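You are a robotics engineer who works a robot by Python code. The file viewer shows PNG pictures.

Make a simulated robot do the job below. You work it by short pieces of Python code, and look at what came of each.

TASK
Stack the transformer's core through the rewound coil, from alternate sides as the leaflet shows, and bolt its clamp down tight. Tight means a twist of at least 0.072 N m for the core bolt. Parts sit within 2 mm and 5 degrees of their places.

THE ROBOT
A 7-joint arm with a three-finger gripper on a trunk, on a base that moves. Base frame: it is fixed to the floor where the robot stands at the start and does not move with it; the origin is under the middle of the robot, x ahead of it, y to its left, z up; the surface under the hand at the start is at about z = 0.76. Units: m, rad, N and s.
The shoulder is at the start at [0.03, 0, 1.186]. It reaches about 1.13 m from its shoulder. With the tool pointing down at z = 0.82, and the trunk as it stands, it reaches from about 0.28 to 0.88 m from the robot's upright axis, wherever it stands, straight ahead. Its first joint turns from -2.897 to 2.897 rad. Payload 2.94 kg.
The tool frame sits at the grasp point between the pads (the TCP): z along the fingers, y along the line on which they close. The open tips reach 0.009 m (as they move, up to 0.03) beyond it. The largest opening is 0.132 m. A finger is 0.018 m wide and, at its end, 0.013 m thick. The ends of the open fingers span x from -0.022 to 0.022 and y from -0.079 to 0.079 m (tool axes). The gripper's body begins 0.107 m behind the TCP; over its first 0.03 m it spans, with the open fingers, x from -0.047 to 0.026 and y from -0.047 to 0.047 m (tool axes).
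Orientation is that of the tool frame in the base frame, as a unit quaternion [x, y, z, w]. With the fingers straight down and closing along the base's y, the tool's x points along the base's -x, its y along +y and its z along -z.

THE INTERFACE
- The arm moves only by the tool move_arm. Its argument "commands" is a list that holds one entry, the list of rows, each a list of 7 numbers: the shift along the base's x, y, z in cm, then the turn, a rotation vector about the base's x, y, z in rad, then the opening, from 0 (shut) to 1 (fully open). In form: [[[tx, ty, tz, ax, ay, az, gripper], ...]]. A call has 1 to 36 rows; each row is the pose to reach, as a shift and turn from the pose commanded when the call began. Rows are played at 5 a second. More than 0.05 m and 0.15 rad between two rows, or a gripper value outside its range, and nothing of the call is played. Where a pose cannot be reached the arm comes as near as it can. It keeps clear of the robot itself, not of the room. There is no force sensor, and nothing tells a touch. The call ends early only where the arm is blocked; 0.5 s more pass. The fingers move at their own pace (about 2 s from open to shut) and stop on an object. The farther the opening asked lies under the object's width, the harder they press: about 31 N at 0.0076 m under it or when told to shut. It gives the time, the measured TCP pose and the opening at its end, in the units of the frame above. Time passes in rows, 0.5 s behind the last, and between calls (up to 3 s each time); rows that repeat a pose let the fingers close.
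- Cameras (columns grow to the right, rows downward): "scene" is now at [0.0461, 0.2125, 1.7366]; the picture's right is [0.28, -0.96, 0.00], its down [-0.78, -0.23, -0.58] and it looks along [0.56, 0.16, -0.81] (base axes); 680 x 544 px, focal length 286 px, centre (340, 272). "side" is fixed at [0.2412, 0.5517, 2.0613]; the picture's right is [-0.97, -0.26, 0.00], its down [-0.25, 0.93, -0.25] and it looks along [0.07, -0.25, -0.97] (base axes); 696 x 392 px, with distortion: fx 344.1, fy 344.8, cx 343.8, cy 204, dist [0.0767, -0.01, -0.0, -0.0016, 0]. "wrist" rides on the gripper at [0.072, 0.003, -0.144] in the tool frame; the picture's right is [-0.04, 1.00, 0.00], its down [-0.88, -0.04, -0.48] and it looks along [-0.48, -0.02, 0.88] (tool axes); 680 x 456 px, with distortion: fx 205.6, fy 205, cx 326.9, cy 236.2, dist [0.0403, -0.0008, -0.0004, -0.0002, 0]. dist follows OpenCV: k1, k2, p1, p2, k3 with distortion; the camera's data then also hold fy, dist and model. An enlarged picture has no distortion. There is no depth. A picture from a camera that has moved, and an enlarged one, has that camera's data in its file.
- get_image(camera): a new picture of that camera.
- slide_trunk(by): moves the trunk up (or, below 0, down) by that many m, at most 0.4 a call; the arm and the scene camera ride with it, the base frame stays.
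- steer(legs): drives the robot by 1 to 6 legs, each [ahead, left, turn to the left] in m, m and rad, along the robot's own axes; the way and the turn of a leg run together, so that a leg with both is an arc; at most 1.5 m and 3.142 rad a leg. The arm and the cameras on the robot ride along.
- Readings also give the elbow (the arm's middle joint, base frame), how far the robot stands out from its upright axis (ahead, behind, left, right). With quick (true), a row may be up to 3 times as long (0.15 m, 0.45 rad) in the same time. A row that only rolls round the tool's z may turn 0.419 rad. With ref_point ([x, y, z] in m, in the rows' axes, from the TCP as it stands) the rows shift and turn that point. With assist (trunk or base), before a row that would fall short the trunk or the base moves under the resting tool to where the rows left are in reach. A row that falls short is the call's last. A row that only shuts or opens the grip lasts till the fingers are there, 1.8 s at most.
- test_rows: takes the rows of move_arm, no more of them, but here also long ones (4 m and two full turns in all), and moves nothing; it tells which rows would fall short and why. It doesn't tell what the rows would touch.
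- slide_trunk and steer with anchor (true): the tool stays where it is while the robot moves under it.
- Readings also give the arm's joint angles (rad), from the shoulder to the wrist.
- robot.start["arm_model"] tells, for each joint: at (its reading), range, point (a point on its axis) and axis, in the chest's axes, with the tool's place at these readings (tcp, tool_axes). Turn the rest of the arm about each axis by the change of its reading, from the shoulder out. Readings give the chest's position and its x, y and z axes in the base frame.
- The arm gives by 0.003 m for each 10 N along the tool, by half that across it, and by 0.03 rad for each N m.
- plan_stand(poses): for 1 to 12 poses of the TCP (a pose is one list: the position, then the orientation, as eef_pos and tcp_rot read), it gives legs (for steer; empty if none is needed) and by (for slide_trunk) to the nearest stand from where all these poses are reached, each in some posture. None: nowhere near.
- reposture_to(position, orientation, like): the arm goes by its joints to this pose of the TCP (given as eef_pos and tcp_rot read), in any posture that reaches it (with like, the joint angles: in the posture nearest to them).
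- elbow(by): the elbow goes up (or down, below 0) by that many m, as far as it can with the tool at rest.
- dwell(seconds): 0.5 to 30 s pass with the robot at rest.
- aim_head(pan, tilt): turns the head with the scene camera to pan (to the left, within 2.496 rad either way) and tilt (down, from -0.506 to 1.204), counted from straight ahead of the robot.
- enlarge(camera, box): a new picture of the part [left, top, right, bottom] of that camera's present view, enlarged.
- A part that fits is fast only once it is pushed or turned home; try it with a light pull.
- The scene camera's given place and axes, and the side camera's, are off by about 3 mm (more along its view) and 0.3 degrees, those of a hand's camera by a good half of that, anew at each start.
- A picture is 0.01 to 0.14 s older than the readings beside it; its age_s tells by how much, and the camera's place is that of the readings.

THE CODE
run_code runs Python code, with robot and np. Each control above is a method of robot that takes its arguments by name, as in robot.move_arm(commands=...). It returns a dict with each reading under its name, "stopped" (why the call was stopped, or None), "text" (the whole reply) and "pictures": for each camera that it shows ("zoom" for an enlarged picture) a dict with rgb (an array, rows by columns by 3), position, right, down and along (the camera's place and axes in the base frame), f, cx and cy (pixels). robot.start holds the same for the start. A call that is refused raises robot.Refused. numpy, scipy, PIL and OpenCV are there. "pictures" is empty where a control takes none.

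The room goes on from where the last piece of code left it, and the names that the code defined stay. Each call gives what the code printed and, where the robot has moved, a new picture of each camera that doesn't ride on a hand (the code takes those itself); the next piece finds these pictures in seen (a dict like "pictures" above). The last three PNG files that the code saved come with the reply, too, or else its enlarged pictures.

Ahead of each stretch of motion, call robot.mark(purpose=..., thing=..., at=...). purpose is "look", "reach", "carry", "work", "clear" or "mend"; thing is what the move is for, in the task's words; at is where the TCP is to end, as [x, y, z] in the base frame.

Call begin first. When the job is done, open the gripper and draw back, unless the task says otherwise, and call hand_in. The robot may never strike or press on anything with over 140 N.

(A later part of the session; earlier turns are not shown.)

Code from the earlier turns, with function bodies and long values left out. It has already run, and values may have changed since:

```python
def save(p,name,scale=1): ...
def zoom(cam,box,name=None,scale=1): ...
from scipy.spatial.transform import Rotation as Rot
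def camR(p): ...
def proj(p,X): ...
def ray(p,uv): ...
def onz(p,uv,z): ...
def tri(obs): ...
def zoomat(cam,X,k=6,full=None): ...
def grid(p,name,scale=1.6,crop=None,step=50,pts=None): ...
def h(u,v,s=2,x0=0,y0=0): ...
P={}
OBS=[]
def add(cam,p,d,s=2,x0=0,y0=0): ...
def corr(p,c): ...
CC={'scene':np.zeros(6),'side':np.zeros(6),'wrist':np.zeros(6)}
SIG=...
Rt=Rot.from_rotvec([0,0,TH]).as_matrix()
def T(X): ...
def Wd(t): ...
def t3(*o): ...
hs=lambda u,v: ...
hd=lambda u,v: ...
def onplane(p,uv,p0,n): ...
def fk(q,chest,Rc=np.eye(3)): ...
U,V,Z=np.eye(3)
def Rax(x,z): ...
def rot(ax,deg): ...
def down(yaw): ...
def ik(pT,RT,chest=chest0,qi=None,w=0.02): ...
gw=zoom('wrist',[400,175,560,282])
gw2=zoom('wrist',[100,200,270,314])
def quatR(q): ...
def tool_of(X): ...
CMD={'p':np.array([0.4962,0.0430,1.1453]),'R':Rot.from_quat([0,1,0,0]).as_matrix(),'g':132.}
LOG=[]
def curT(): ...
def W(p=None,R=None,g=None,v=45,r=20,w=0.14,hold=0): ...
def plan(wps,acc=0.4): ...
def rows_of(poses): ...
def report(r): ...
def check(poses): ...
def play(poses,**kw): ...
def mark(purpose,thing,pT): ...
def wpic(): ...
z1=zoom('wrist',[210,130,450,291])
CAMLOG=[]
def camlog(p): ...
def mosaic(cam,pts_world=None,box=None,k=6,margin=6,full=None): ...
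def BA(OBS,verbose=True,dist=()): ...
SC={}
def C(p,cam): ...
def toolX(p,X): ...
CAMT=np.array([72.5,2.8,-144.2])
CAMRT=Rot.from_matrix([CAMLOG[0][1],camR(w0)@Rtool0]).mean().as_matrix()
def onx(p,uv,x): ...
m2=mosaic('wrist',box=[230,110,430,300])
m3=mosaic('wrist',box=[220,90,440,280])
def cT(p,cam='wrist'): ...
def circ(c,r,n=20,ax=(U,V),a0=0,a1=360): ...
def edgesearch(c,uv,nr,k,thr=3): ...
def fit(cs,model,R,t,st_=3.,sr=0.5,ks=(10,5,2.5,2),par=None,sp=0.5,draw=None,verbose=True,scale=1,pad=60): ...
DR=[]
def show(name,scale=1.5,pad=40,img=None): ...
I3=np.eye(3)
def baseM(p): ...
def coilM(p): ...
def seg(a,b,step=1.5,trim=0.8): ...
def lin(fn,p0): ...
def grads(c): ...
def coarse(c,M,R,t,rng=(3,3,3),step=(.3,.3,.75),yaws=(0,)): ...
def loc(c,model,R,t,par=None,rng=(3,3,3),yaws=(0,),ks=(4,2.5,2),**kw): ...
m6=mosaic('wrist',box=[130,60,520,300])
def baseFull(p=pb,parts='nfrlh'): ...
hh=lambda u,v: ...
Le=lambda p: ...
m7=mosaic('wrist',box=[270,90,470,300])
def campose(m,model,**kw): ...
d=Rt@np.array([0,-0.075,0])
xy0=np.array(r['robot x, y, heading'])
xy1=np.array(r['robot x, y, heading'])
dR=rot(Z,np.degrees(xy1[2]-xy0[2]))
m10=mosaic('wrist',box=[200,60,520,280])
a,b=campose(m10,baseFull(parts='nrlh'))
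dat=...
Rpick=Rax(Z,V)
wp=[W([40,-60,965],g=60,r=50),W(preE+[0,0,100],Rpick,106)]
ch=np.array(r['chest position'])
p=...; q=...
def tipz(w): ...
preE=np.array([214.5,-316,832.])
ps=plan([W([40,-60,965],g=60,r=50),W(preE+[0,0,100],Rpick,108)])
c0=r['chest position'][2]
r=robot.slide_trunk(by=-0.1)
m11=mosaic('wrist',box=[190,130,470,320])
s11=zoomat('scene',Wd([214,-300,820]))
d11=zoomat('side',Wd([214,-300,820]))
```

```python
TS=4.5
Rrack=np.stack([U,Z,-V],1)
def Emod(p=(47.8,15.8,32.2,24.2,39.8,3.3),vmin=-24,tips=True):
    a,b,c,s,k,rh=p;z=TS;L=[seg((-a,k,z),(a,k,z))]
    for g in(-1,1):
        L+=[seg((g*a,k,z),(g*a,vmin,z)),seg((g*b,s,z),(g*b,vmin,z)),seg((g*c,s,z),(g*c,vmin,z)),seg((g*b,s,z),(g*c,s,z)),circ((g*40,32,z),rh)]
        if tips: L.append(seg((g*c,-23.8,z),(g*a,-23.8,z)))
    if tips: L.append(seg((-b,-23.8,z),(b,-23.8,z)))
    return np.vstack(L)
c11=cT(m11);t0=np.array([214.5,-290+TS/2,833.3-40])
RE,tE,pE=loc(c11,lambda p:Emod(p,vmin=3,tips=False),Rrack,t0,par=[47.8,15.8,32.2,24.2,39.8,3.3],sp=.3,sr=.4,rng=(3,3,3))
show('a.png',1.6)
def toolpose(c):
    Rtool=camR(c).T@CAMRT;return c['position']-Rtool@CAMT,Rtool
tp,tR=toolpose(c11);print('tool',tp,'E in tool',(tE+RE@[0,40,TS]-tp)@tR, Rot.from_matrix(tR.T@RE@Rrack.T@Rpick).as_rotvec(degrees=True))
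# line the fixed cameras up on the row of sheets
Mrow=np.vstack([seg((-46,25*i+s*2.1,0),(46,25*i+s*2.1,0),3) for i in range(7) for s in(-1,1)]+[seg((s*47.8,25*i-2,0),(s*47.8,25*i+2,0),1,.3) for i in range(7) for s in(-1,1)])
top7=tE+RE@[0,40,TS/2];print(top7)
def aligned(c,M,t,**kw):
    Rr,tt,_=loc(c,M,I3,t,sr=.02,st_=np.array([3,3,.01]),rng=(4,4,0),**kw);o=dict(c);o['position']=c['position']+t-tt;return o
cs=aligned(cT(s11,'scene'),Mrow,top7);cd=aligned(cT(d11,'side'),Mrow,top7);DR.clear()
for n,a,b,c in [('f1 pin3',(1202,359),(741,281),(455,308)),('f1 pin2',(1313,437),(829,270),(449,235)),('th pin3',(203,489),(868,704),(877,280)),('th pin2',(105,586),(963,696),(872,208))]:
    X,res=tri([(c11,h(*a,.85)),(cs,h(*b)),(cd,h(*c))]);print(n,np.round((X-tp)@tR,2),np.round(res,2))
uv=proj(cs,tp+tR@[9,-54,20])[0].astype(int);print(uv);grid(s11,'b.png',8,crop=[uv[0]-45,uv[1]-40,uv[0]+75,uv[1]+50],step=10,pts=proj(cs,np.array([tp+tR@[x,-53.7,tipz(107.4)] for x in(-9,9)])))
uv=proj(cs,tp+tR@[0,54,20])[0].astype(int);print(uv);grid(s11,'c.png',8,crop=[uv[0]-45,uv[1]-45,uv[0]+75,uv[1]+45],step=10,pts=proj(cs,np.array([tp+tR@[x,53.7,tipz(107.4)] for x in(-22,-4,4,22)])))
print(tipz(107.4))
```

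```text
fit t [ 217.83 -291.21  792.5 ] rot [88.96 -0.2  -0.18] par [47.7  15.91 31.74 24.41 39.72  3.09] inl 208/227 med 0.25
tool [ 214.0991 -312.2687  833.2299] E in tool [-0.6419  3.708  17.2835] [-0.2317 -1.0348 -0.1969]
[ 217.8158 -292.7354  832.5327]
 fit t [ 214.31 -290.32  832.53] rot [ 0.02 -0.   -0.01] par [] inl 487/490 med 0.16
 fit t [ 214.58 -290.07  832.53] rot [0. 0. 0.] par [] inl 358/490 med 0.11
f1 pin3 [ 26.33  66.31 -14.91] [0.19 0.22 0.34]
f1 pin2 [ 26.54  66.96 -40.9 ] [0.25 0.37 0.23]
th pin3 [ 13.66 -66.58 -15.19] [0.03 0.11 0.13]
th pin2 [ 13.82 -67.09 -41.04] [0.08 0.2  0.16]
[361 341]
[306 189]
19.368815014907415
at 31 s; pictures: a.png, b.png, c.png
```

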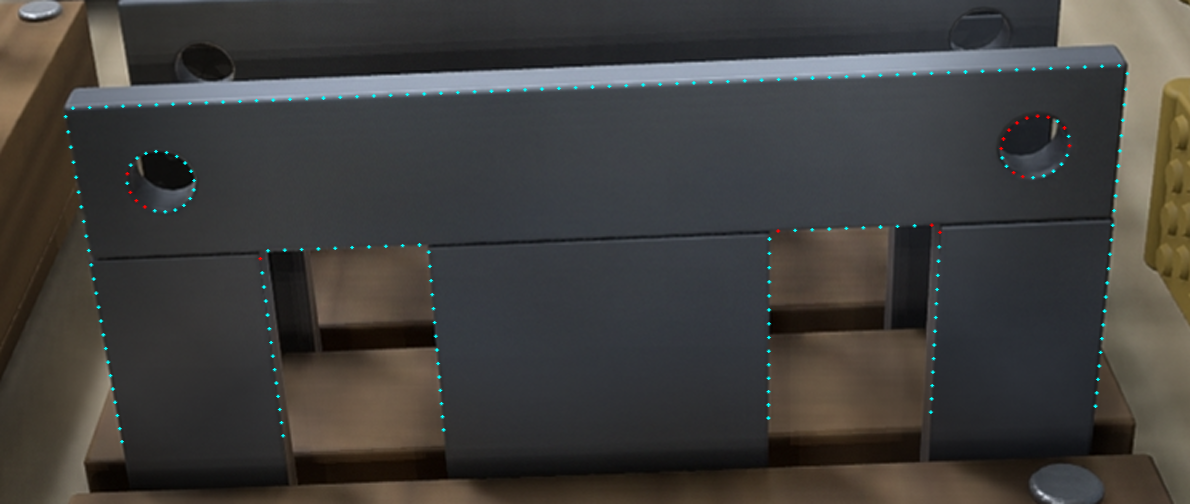

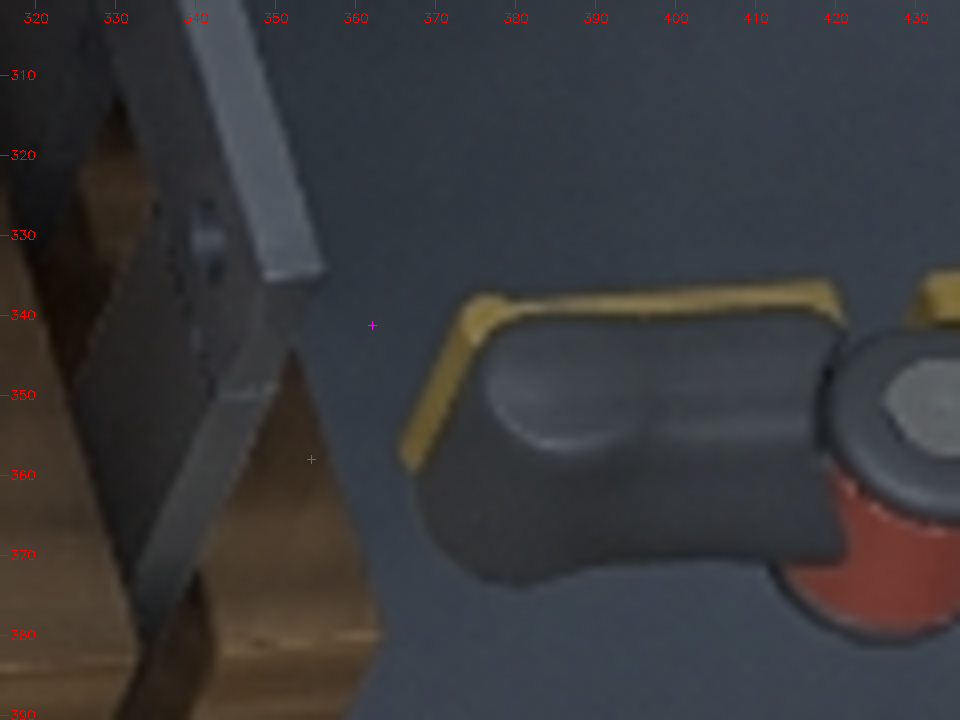

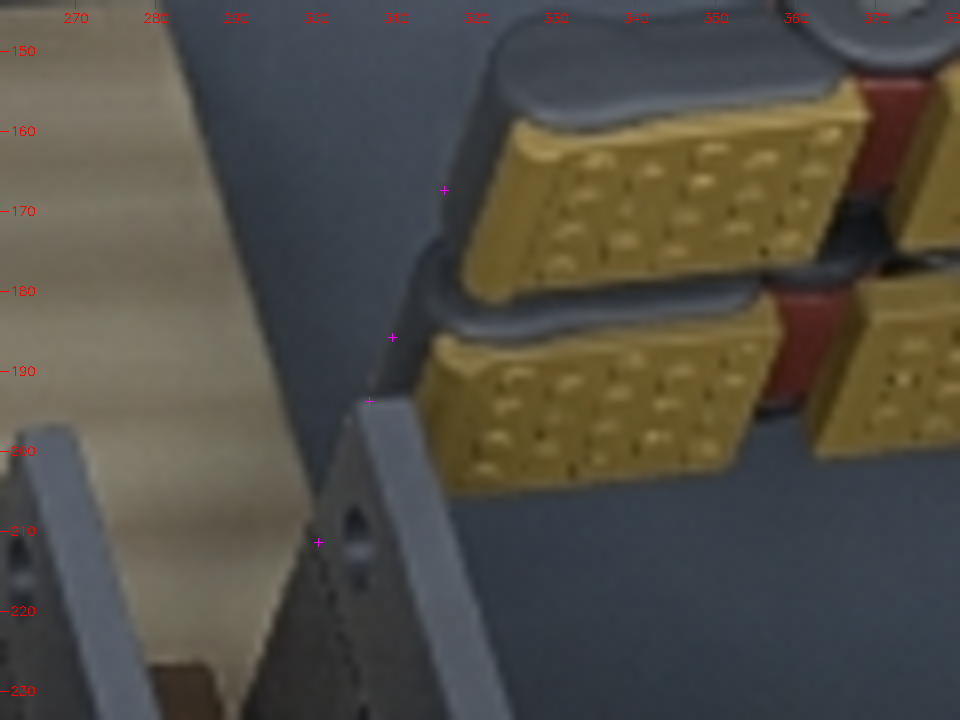

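```python
tips={}
for n,a,b in [('th+',(356,420),(373.3,338.3)),('th-',(375,513),(365.3,358)),('f1+',(1038,311),(324.0,161.5)),('f1-',(1027,417),(318.0,180)),('f2+',(1020,466),(314.2,188.5))]:
    X,res=tri([(c11,h(*a,.85)),(cs,b)]);tips[n]=(X-tp)@tR;print(n,np.round(tips[n],2),np.round(res,2))
# camera (true) against commanded and read tool poses, over all stops so far
for a in CAMLOG: print(np.round(a[0],1),np.round(a[2],1),np.round(Rot.from_matrix(a[1].T@CAMRT).as_rotvec(degrees=True),2),np.round(Rot.from_matrix(a[3].T@CAMRT).as_rotvec(degrees=True),2))
print(np.mean([a[0] for a in CAMLOG],0))
print(np.round(np.mean([l[3]-l[0] for l in LOG],0),2))
```

```text
th+ [ 11.59 -54.1   13.85] [0.15 0.15]
th- [ -6.08 -55.29  14.79] [0.61 0.61]
f1+ [24.73 54.59 15.16] [0.61 0.61]
f1- [ 7.2  54.5  14.83] [0.39 0.39]
f2+ [-1.54 54.54 15.15] [0.57 0.57]
[  72.1    3.6 -144.6] [  73.5    2.9 -146.1] [ 0.02  0.09 -0.02] [0.2  0.22 0.22]
[  71.8    4.1 -144.7] [  73.4    2.2 -146.5] [0.03 0.   0.11] [-0.14  0.02  0.23]
[  71.9    3.8 -144.1] [  72.     3.4 -146.1] [-0.02 -0.   -0.  ] [0.01 0.17 0.21]
[  73.7    3.2 -142.8] [  72.7    3.1 -145.4] [ 0.1  -0.06  0.01] [0.13 0.11 0.22]
[  72.9    4.1 -143.6] [  72.2    3.4 -146.1] [ 0.11 -0.1   0.05] [-0.12  0.14  0.06]
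[  74.4    1.5 -143.5] [  75.     1.2 -146.1] [-0.08  0.01  0.09] [ 0.09 -0.02  0.07]
[  72.9    4.4 -145.2] [  74.1    3.3 -147.2] [ 0.05 -0.14 -0.07] [-0.1  -0.23  0.16]
[  73.8    2.7 -144. ] [  75.2    1.3 -144.4] [ 0.06 -0.03  0.08] [-0.09 -0.12  0.2 ]
[  73.9    3.7 -144.2] [  74.1    1.9 -146.3] [-0.05 -0.18 -0.05] [-0.11 -0.15  0.17]
[  72.     3.1 -145.2] [  72.9    4.7 -145.6] [-0.18  0.   -0.03] [ 0.02 -0.14  0.12]
[  73.2    1.9 -143.3] [  74.7    2.5 -141.4] [-0.23  0.02 -0.07] [-0.04 -0.05  0.17]
[  72.98      3.2935 -144.1299]
[-0.85 -0.77  1.44]
at 31 s; pictures: none, as the robot has not moved
```

```python
CAMT=np.array([69.7,2.9,-139.6]);CAMN=np.array([73.0,3.3,-144.1])
WOFF=np.concatenate([CAMRT@(CAMT-CAMN)/1000,np.zeros(3)]);print(WOFF)
add('wrist',m3,{'hNR':(431,356),'hNL':(818,336),'pNR':(487,406),'pNL':(769,392),'I1n':(239,385),'I1f':(246,721),'I2n':(84,359),'I2f':(115,702),'nailB_NL':(823,170),'nl':(74,991)},1)
add('wrist',m6,{'hNR':(788,242),'hNL':(986,232),'hFR':(791,476),'nailB_NL':(988,149),'nailB_FR':(786,511),'I1n':(659,273),'I1f':(640,467),'I4n':(412,226),'I4f':(426,432),'I7n':(148,175),'I7f':(199,395),'nr':(295,611),'rn':(602,698)},.65)
add('wrist',m10,{'hNR':(373,322),'hNL':(659,307),'nailB_NL':(663,185),'I1n':(239,357),'I1f':(249,615),'I2n':(123,337),'I2f':(151,600),'I3f':(52,585),'nl':(123,820),'rn':(229,908)},.75)
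add('wrist',m11,{'nl':(424,426),'nailB_FR':(326,270.5),'b1':(376,376),'I1f':(266,402),'I1n':(77,395),'I2f':(214,436),'I3f':(149,475),'I4f':(82,521),'E7n':(440,473),'E7f':(998,451),'E6n':(468,418),'E6f':(965,397),'E1n':(548,262),'E1f':(870,247)},.85)
add('scene',s11,{'b1':(310,902),'b4':(614,874),'nl':(243,919),'nr':(655,927),'rn':(117,784),'E1n':(166,719),'E1f':(107,432),'E7n':(704,669),'E7f':(617,388)})
OB2=[(n,corr(p,WOFF) if c=='wrist' else p,uv,c) for n,p,uv,c in OBS]
cache={}
OB2=[(n,cache.setdefault(id(p),corr(p,WOFF)) if c=='wrist' else p,uv,c) for n,p,uv,c in OBS]
SIG['wrist']=np.array([.0003,.0003,.0005,.0017,.0017,.0017]);SC.clear()
P.update(BA(OB2,dist=[('hFL','hNL',80),('hFR','hNR',80),('hNL','hNR',64),('I1f','I1n',80),('I4f','I4n',80),('I7f','I7n',80)]))
WC=CC['wrist']+WOFF;SC.clear()
def C(p,cam): return corr(p,WC if cam=='wrist' else CC[cam])
Bc=(P['hFL']+P['hFR']+P['hNL']+P['hNR'])/4;d=P['hFR']-P['hNR']+P['hFL']-P['hNL'];TH=np.arctan2(d[1],d[0]);Rt=Rot.from_rotvec([0,0,TH]).as_matrix();ZB=Bc[2]*1000;print(Bc,np.degrees(TH))
for k in ['hFL','hFR','hNR','hNL','I1f','I1n','I7f','I7n','E1n','E1f','E7n','E7f','b1','b2','b3','b4','nl','rn','nailB_FR','nailB_NL','kFL','kFR','kNL','kNR','lt']: print(k,np.round(T(P[k]),1))
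CAMRT=Rot.from_rotvec(WC[3:]).as_matrix()@Rot.from_matrix([a[1] for a in CAMLOG]).mean().as_matrix()
for w_,pa,a1,a3,pb_,b1,b3 in sorted(dat+[(107.4,m11,h(1313,437,.85),h(1202,359,.85),m11,h(105,586,.85),h(203,489,.85))],key=lambda d:d[0]):
    print(w_,np.round(onx(pa,a3,23.5),1),np.round(onx(pb_,b3,10.9),1),round(tipz(w_),1))
print(curT())
```

```text
[-0.0003  0.0008  0.0055  0.      0.      0.    ]
rms px 0.30109811552715765 max 3.9301358360178256
{'scene': array([-2.0574,  1.5884,  1.6246, -3.5879, -0.455 ,  0.8447]), 'side': array([-0.9124, -1.9307,  0.7009, -2.5614, -1.1834, -0.4633]), 'wrist': array([ 0.1306,  0.1111, -0.4117, -0.4454,  1.5727,  0.0566])}
[array([-0.2,  0.4,  0.2, -0.4, -0.1,  0.5]), array([-0., -0., -0., -0., -0.,  0.]), array([ 0.5, -0. ,  0.5, -0.3, -0.7, -1.3]), array([ 0.3,  0.2, -0.2,  0.2, -0.7,  0.6]), array([-0.2, -0.3, -0.6,  0.6,  0.2,  0.2]), array([ 1. ,  1.3,  0. ,  0.4, -0.6,  0.9]), array([-0.6, -0.8, -0.2, -1.1,  2.4, -1. ]), array([ 0.1,  0.7, -0.5, -0.1,  1. ,  0.4]), array([-0.1, -0.1, -0.1, -0.4,  0. , -0.3])]
[0.344  0.2285 0.8233] 22.12082891175485
hFL [ 40.   32.1 823.3]
hFR [ 40.  -32.1 823.4]
hNR [-40.  -32.  823.2]
hNL [-40.1  32.  823.1]
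I1f [ 53.5 -97.4 774.3]
I1n [-24.6 -80.3 774.4]
I7f [  13.7 -279.   774.3]
I7n [ -64.5 -262.   774. ]
E1n [ 167.4 -139.8  829.8]
E1f [ 262.8 -139.8  829.8]
E7n [ 167.5 -289.6  829.8]
E7f [ 262.7 -289.6  829.6]
b1 [ 120.3 -172.8  807.9]
b2 [ 120.  -200.6  808. ]
b3 [ 120.  -228.5  808.1]
b4 [ 120.2 -256.7  807.5]
nl [ 127.2 -158.8  786.8]
rn [ 170.9 -130.7  789.1]
nailB_FR [ 62.4 -33.9 805.8]
nailB_NL [-61.7  34.1 805.3]
kFL [278.7 350.8 763.7]
kFR [290.5 288.1 763.7]
kNL [200.3 335.9 763.8]
kNR [212.2 273.1 763.8]
lt [  79.    83.8 1025.4]
4.5 [23.5 14.4 -2.7] [ 10.9 -15.3  -3.3] 27.9
46.7 [23.5 35.4  0.1] [ 10.9 -36.2  -0.9] 30.0
60.2 [23.5 42.1 -1.1] [ 10.9 -43.2  -1.6] 29.2
80.3 [23.5 52.4 -3.3] [ 10.9 -53.1  -4.1] 26.4
107.4 [ 23.5  66.  -10.5] [ 10.9 -66.6 -10.7] 19.4
131.9 [ 23.5  78.5 -21. ] [ 10.9 -78.8 -21.7] 8.1
(array([ 212.3563, -315.2168,  832.    ]), array([[ 0.    ,  1.    , -0.0011],
       [ 0.    ,  0.0011,  1.    ],
       [ 1.    ,  0.    ,  0.    ]]))
at 31 s; pictures: none, as the robot has not moved
```

```python
c11=cT(m11);DR.clear()
E7top=np.array([215.1,-289.6,829.8])
Mrow=np.vstack([seg((-46,25*i+s*2.1,0),(46,25*i+s*2.1,0),3) for i in range(7) for s in(-1,1)]+[seg((s*47.9,25*i-2.1,-.5),(s*47.9,25*i-2.1,-5),1,.3) for i in range(7) for s in(-1,1)])
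Rr,tt,_=loc(c11,Mrow,I3,E7top,sr=.3,rng=(3,3,2))
t0=tt+[0,TS/2,-40]
RE,tE,pE=loc(c11,lambda p:Emod(p,vmin=3,tips=False),Rr@Rrack,t0,par=[47.8,15.9,32.0,24.2,39.8,3.15],sp=.3,sr=.03,rng=(1,1,1))
show('a.png',1.6)
tp,tR=toolpose(c11);print('tool',tp,curT()[0],'E top edge, near face, in tool',(tE+RE@[0,40,TS]-tp)@tR,(tt-Rr@[0,TS/2,0]-tp)@tR, Rot.from_matrix(RE@Rrack.T@Rpick@tR.T).as_rotvec(degrees=True))
cs=aligned(cT(s11,'scene'),Mrow[:434],tt)
for n,a,b in [('th+',(356,420),(373.3,338.3)),('th-',(375,513),(365.3,358)),('f1+',(1038,311),(324.0,161.5)),('f1-',(1027,417),(318.0,180)),('f2+',(1020,466),(314.2,188.5))]:
    X,res=tri([(c11,h(*a,.85)),(cs,b)]);print(n,np.round((X-tp)@tR,2),np.round(res,2))
DR.clear();grid(m11,'b.png',5,crop=[1080,510,1220,640],step=20)
```

```text
fit t [ 215.12 -288.27  829.79] rot [ 0.03 -0.01 -0.05] par [] inl 484/490 med 0.50
 fit t [ 215.13 -286.73  790.33] rot [90.02 -0.04 -0.06] par [47.81 15.95 31.81 24.32 39.77  3.11] inl 191/227 med 0.28
tool [ 211.5825 -312.9649  833.778 ] [ 212.3563 -315.2168  832.    ] E top edge, near face, in tool [-3.4355  3.5816 21.7138] [-3.9761  3.5687 22.4423] [ 0.033  -0.1473 -0.1072]
 fit t [ 212.62 -289.8   829.79] rot [ 0.01 -0.   -0.  ] par [] inl 432/434 med 0.12
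th+ [  8.99 -53.57  18.98] [1.01 1.01]
th- [ -8.69 -54.74  19.9 ] [0.27 0.27]
f1+ [22.   55.31 20.65] [1.29 1.29]
f1- [ 4.42 55.23 20.28] [1.11 1.11]
f2+ [-4.35 55.26 20.58] [1.31 1.31]
at 31 s; pictures: a.png, b.png
```

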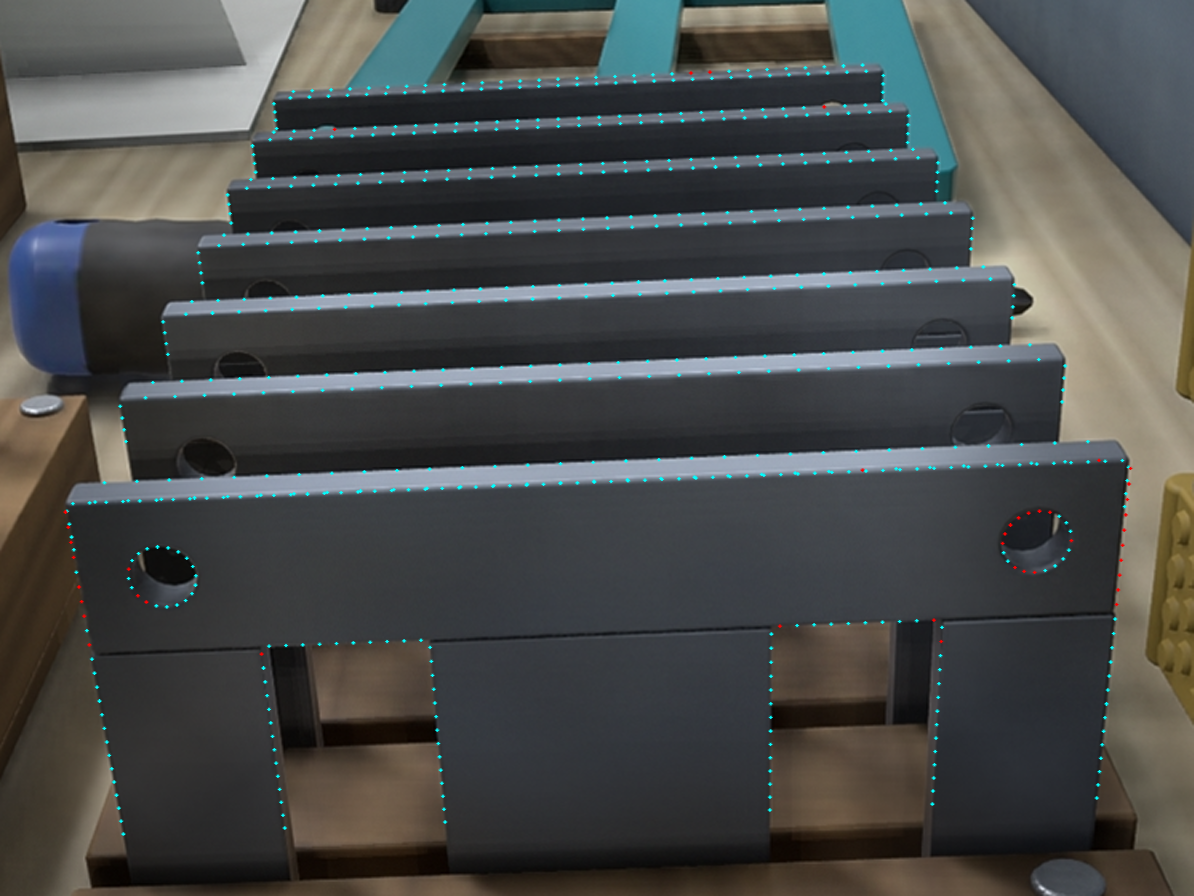

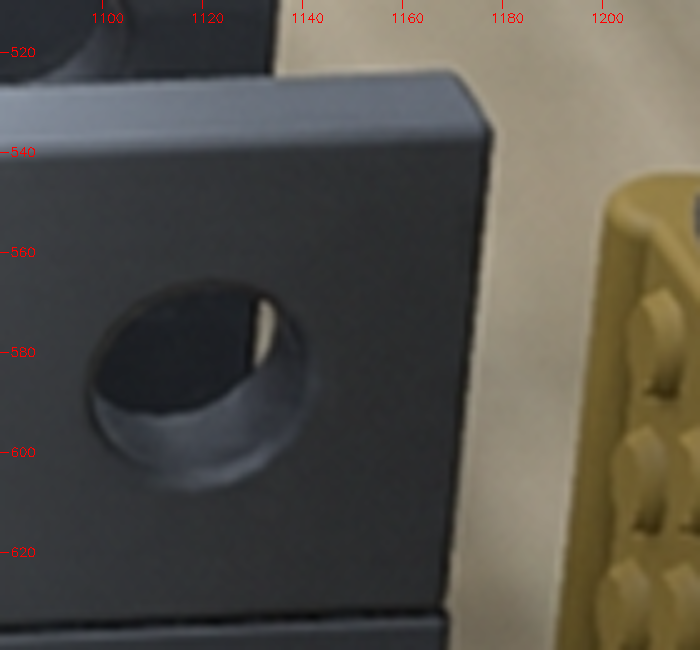

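```python
p,R=curT();gE7=p+[3.58,3.2,-18.7];print(gE7)
mark('reach','E sheet',gE7)
ps=plan([W(gE7,Rpick,103,v=10)]);ps+=[(gE7,Rpick,91)]
r=play(ps)
m12=mosaic('wrist',box=[230,150,420,300]);camlog(m12);grid(m12,'a.png',1.2,step=100)
s12=zoomat('scene',Wd([214,-300,820]));grid(s12,'b.png',5,crop=[270,140,470,400],step=20)
PE=[47.8,15.95,31.8,24.3,39.8,3.15]
c12=cT(m12);RE,tE,_=loc(c12,Emod(PE,vmin=3,tips=False),Rrack,[215.1,-287.4,789.8],sr=.3);DR.clear()
tp,tR=toolpose(c12);print('E top edge, near face, in tool',(tE+RE@[0,40,TS]-tp)@tR, Rot.from_matrix(RE@Rrack.T@Rpick@tR.T).as_rotvec(degrees=True))
```

```text
[ 215.9363 -312.0168  813.3   ]
t=33.0 cmd [ 215.94 -312.02  813.3 ] err [-0.4  0.3  0.4] rot [0.11 0.27 0.18] w=95.8/91.0 q=[0.22 1.24 0.31 0.95 1.06 1.92 0.55] stop=None
 fit t [ 213.37 -288.08  790.48] rot [89.81  0.15  0.02] par [] inl 203/227 med 0.25
E top edge, near face, in tool [16.0434 -0.5241 19.2554] [-0.3116 -0.2509 -0.0407]
at 33 s; pictures: scene, side, a.png, b.png
```

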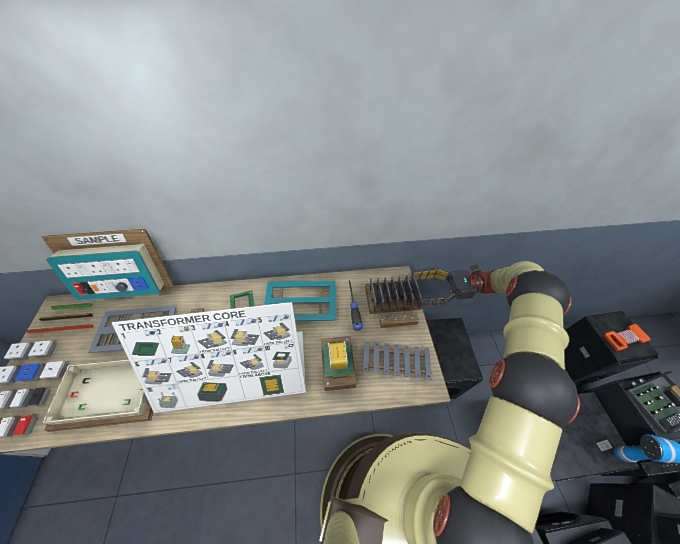

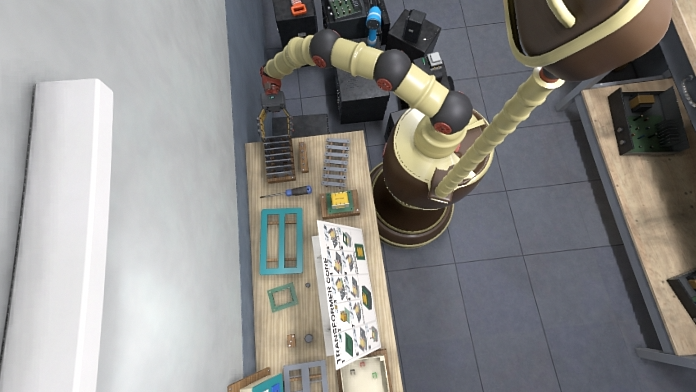

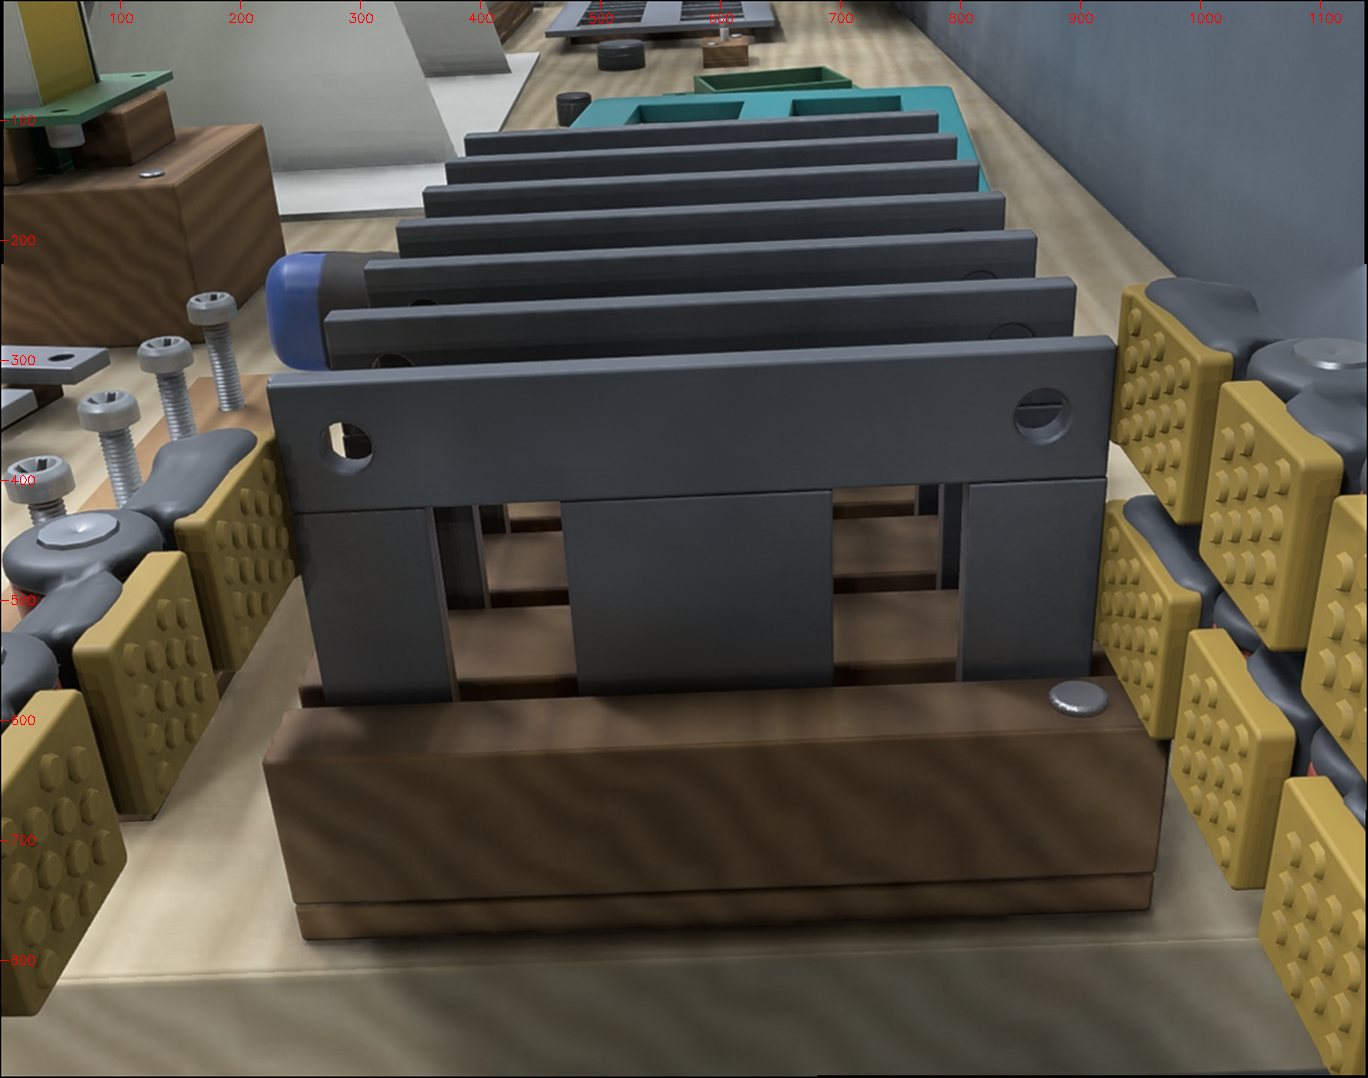

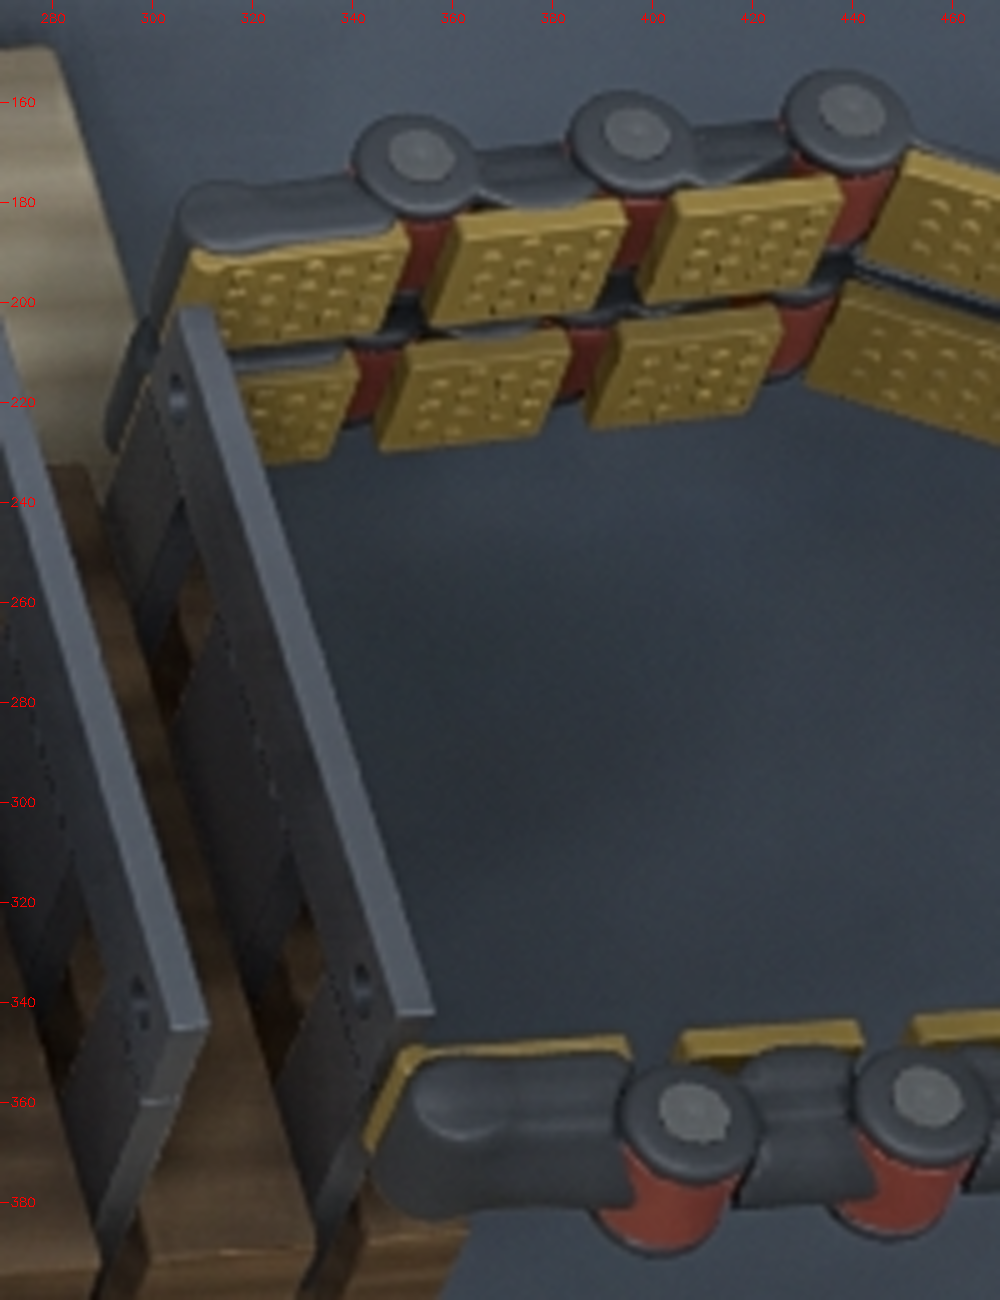

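```python
ldn=zoom('side',[290,190,406,255]);cl=cT(ldn,'side')
A_=np.array([-71.4,80.5,766.5]);B_=T(P['lt'])
Ml=seg(A_+(B_-A_)*.1-[0,0,0],B_,4);Rl,tl,_=loc(cl,np.vstack([Ml,seg(B_,B_+[-2.4,100,0],4)]),I3,[0,21,0],sr=.01,st_=np.array([3,3,.01]),rng=(4,4,0));DR.clear()
def relpose(c,Ro,to):
    tp,tR=toolpose(c);return tR.T@Ro,(to-tp)@tR
def toolfor(rel,Ro,to):
    Rr,tr=rel;tR=Ro@Rr.T;return to-tR@tr,tR
relE=relpose(c12,RE,tE)
hp,hR=toolfor(relE,I3,np.array([0,51.3,ZB+9]));print(hp,Rot.from_matrix(hR@down(-90).T).as_rotvec(degrees=True))
a,b=campose(m10,baseFull(parts='nrlh'));DR.clear();print('m10',a)
hp=hp+[0.3,-0.5,-0.5];hR=down(-90)
p,R=curT()
wp=[W(p+[0,0,60],v=30,r=25),W([30,-10,925],hR,r=60),W([hp[0],hp[1]-3,912],r=22,v=35),W(hp,v=18)]
ps=plan(wp);print(len(ps),check(ps)['text'])
for p_,R_,g_ in ps: 
    Ec=np.array([[u,v,0] for u in(-48,48) for v in(-24,40)])@relE[0].T+relE[1];Ec=Ec@R_.T+p_;print(np.round(p_),'E v',np.round([Ec[:,1].min(),Ec[:,1].max()]),'zmin',round(Ec[:,2].min()))
```

```text
fit t [ 2.4  19.26  0.  ] rot [ 0. -0.  0.] par [] inl 91/92 med 0.05
[  0.4669  75.1504 855.9379] [ 0.312   0.042  -0.2502]
m10 [  9.526    9.3006 922.6434]
20 every row is in reach
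[ 216. -312.  822.] E v [-289. -288.] zmin 774
[ 216. -312.  848.] E v [-289. -288.] zmin 800
[ 209. -301.  873.] E v [-281. -277.] zmin 824
[ 194. -277.  879.] E v [-262. -250.] zmin 828
[ 178. -250.  884.] E v [-243. -222.] zmin 831
[ 162. -224.  888.] E v [-224. -195.] zmin 835
[ 145. -197.  893.] E v [-205. -168.] zmin 840
[ 129. -171.  897.] E v [-186. -142.] zmin 846
[ 113. -144.  902.] E v [-166. -117.] zmin 853
[  96. -118.  907.] E v [-146.  -91.] zmin 861
[ 80. -91. 911.] E v [-126.  -67.] zmin 870
[ 64. -65. 916.] E v [-104.  -43.] zmin 880
[ 47. -36. 920.] E v [-80. -16.] zmin 889
[ 30.  -3. 921.] E v [-50.  14.] zmin 896
[ 16.  28. 919.] E v [-20.  45.] zmin 895
[  5.  59. 913.] E v [10. 75.] zmin 889
[  1.  71. 900.] E v [23. 87.] zmin 876
[  1.  73. 882.] E v [25. 89.] zmin 858
[  1.  74. 864.] E v [26. 90.] zmin 841
[  1.  75. 855.] E v [26. 91.] zmin 832
at 33 s; pictures: scene, side, 242_zoom.png
```

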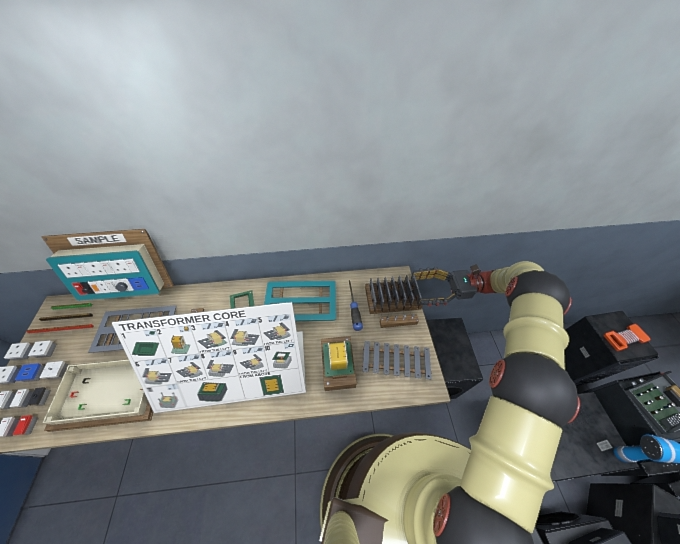

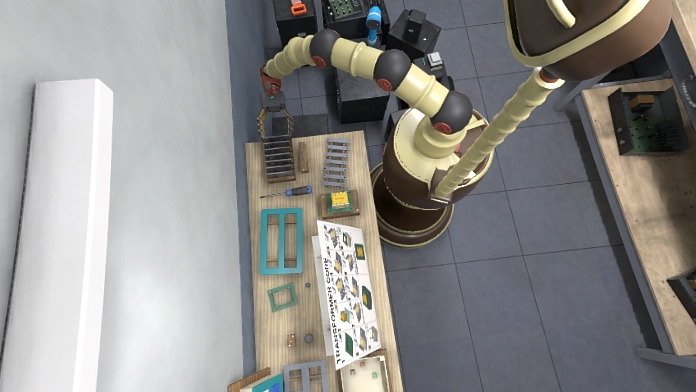

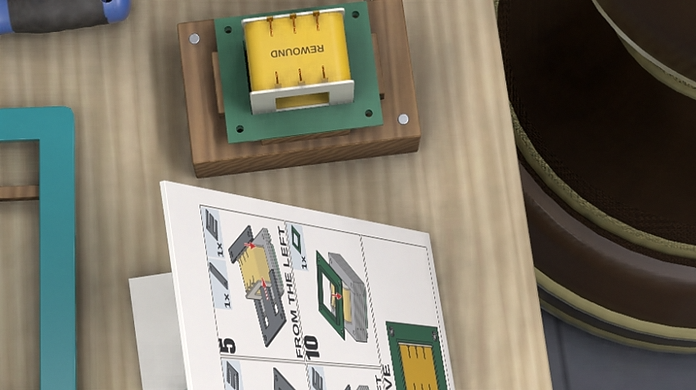

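```python
def Epose(side,tipv,z,tilt=0,u=0,yaw=0):
    "sheet pose from the place of its leg tips (lower edge); side +1 = from the left"
    S=I3 if side>0 else rot(Z,180);Ro=rot(Z,yaw)@S@rot(U,tilt)
    return Ro,np.array([u,0,z])+S@[0,tipv,0]-Ro@[0,-24,0]
def sweep(ps,rel):
    for p_,R_,g_ in ps:
        Ec=np.array([[u,v,0] for u in(-48,48) for v in(-24,40)])@rel[0].T+rel[1];Ec=Ec@R_.T+p_;print(np.round(p_),'E v',np.round([Ec[:,1].min(),Ec[:,1].max()]),'zmin',round(Ec[:,2].min()))
hp,hR=toolfor(relE,*Epose(1,28,ZB+8,4));hp=hp+[1,-0.3,-1];print(hp)
p,R=curT()
wp=[W(p+[0,0,82],v=32,r=22),W([30,-10,935],hR,r=60),W([hp[0],hp[1]+1,928],r=24,v=35),W(hp,v=20)]
ps=plan(wp);print(len(ps),check(ps)['text']);sweep(ps[:6]+ps[-7:],relE)
mark('carry','E sheet',toolfor(relE,I3,np.array([0,0,ZB]))[0])
r=play(ps)
m13=mosaic('wrist',box=[240,170,410,310]);camlog(m13);grid(m13,'a.png',1.3,step=100)
```

```text
[  1.4669  73.7826 857.2181]
21 every row is in reach
[ 216. -312.  822.] E v [-289. -288.] zmin 774
[ 216. -312.  848.] E v [-289. -288.] zmin 799
[ 216. -312.  878.] E v [-288. -288.] zmin 830
[ 205. -295.  898.] E v [-276. -270.] zmin 848
[ 189. -268.  901.] E v [-255. -241.] zmin 849
[ 172. -241.  905.] E v [-235. -213.] zmin 851
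[ 23.  14. 933.] E v [-32.  32.] zmin 905
[ 11.  46. 930.] E v [-0. 63.] zmin 903
[  3.  69. 922.] E v [23. 87.] zmin 895
[  1.  74. 904.] E v [28. 92.] zmin 877
[  1.  74. 885.] E v [28. 92.] zmin 858
[  1.  74. 866.] E v [28. 92.] zmin 839
[  1.  74. 857.] E v [28. 92.] zmin 830
t=38.4 cmd [  1.47  73.78 857.22] err [-0.3  0.5  2.8] rot [-0.05  0.2  -0.17] w=95.8/91.0 q=[-0.92  0.15  0.47  2.02  0.15  0.48  1.98] stop=None
at 38 s; pictures: scene, side, a.png
```

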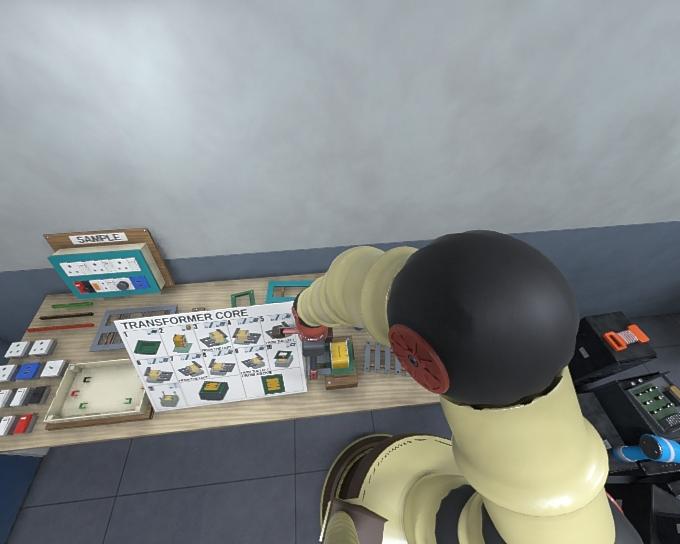

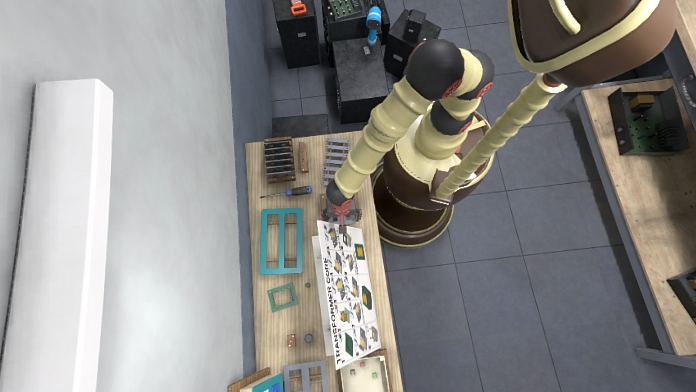

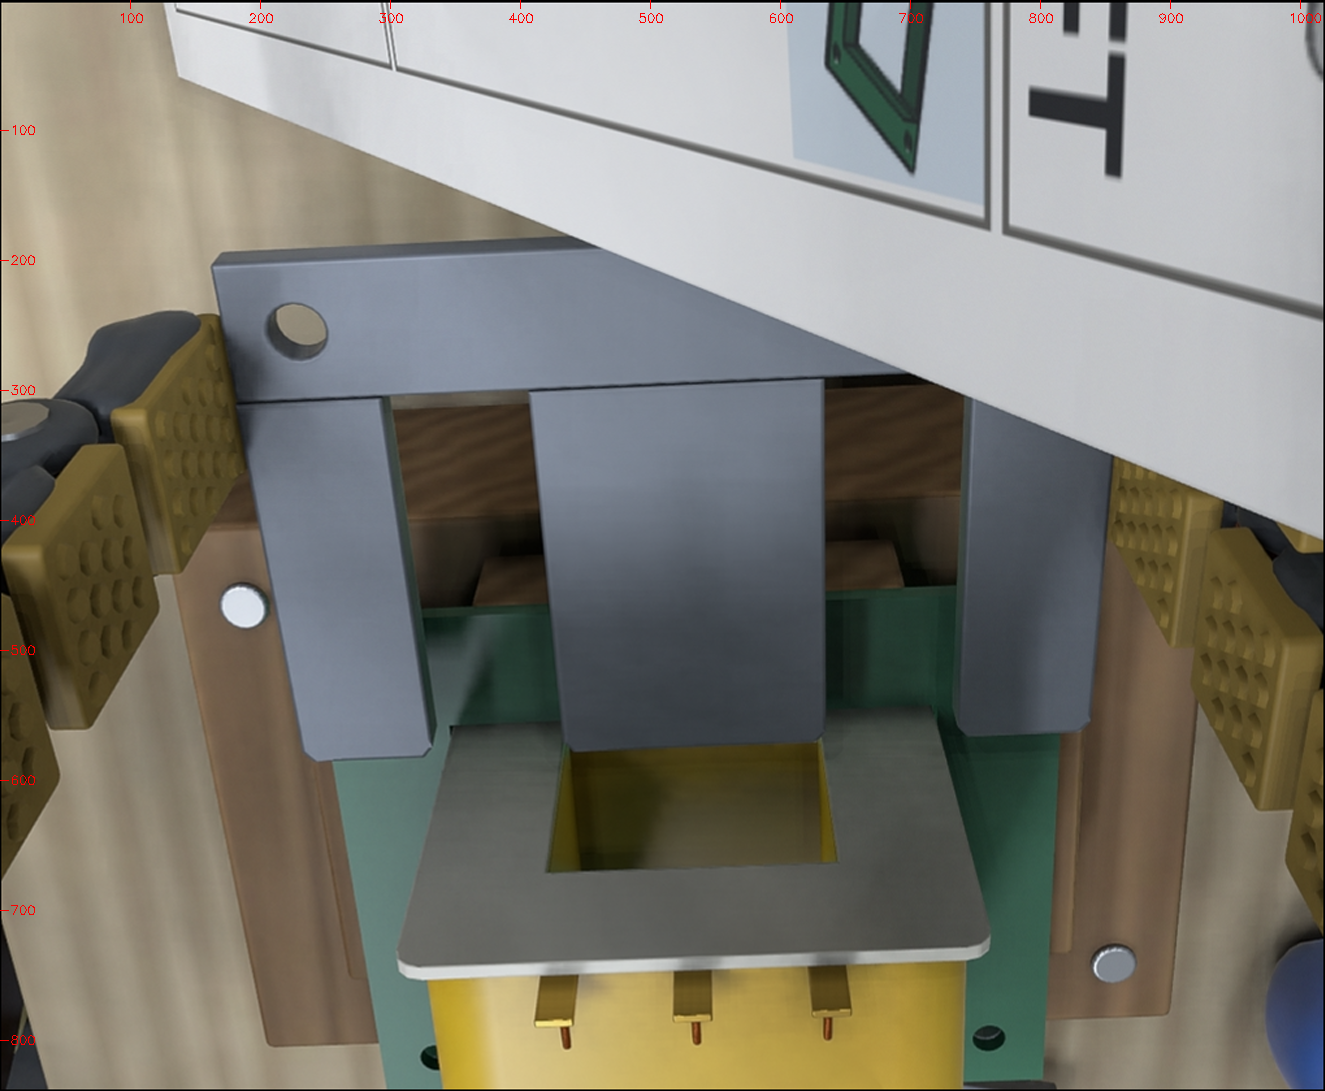

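```python
def Emod(p=PE+[23.8],vmin=-21,tips=True):
    a,b,c,s,k,rh,tp_=p;z=TS;L=[seg((-a,k,z),(a,k,z))]
    for g in(-1,1):
        L+=[seg((g*a,k,z),(g*a,vmin,z)),seg((g*b,s,z),(g*b,vmin,z)),seg((g*c,s,z),(g*c,vmin,z)),seg((g*b,s,z),(g*c,s,z)),circ((g*40,32,z),rh)]
        if tips: L.append(seg((g*(c+2.5),-tp_,z),(g*(a-2.5),-tp_,z)))
    if tips: L.append(seg((-b+2.5,-tp_,z),(b-2.5,-tp_,z)))
    return np.vstack(L)
def flange(p=(31.4,47.1,16.4,32.3),z0=14):
    a,H,w,wh=p;v=23.5;L=[seg((-a+2.5,v,H),(a-2.5,v,H)),seg((-a+2.5,v-1.6,H),(a-2.5,v-1.6,H)),seg((-w,v,wh),(w,v,wh))]
    for g in(-1,1): L+=[seg((g*a,v,min(z0,40)),(g*a,v,H-2.5),1)]+([seg((g*w,v,z0),(g*w,v,wh),1)] if z0<wh-3 else [])
    return np.vstack(L)
def baseSide():
    return np.vstack([seg((g*48,15,0),(g*48,-40,0)) for g in(-1,1)]+[seg((g*17.5,40,0),(g*30,40,0),1) for g in(-1,1)]+[circ((40,-32,0),2.34),circ((-40,-32,0),2.34),seg((-31.5,23.97,0),(-17,23.97,0)),seg((17,23.97,0),(31.5,23.97,0))])
c13=cT(m13);DR.clear()
Rb_,tb,_=loc(c13,baseSide(),I3,[0,0,ZB],sr=.15,rng=(3,3,3))
for n,uv in [('nailNL',(244,605)),('nailFR',(1113,963))]: print(n,onz(c13,h(*uv,1.3),805.5+tb[2]-ZB)-tb)
Rf,tf,pf=loc(c13,flange,Rb_,tb+[0,.37,0],par=[31.4,47.1,16.4,32.3],sp=.5,sr=.1,st_=np.array([1,.3,.1]),rng=(1,1,0))
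tp,tR=toolpose(c13)
RE,tE,pE=loc(c13,Emod,tR@relE[0],tp+tR@relE[1],par=PE+[23.8],sp=np.array([.02,.2,.2,.2,.2,.2,.5]),sr=1,rng=(2,2,2))
relE=relpose(c13,RE,tE);print('E in tool',relE[1]+relE[0]@[0,40,TS],Rot.from_matrix(relE[0]@Rrack.T@Rpick).as_rotvec(degrees=True))
print('tip vs base',tE+RE@[0,-24,0]-tb,'coil vs base',tf-tb,'tool vs base',tp-tb+[0,0,ZB]-curT()[0]);show('a.png',1.6)
```

```text
fit t [ -1.     1.18 822.98] rot [0.09 0.02 0.12] par [] inl 132/152 med 0.09
nailNL [-61.9562  33.7923 -17.7674]
nailFR [ 62.1898 -34.0588 -17.7674]
 fit t [ -0.96   1.2  822.98] rot [0.08 0.03 0.07] par [31.27 47.32 16.34 32.12] inl 182/191 med 0.18
 fit t [ -0.47  52.64 832.91] rot [ 4.07  0.27 -0.26] par [47.8  15.99 32.27 24.41 39.83  3.17 24.09] inl 261/354 med 0.34
E in tool [15.7438 -0.5823 19.9725] [-0.0317 -0.2168 -0.2217]
tip vs base [ 0.4182 27.5285  8.2286] coil vs base [0.0454 0.0272 0.0013] tool vs base [-0.1849  0.0642  2.0508]
at 38 s; pictures: a.png
```

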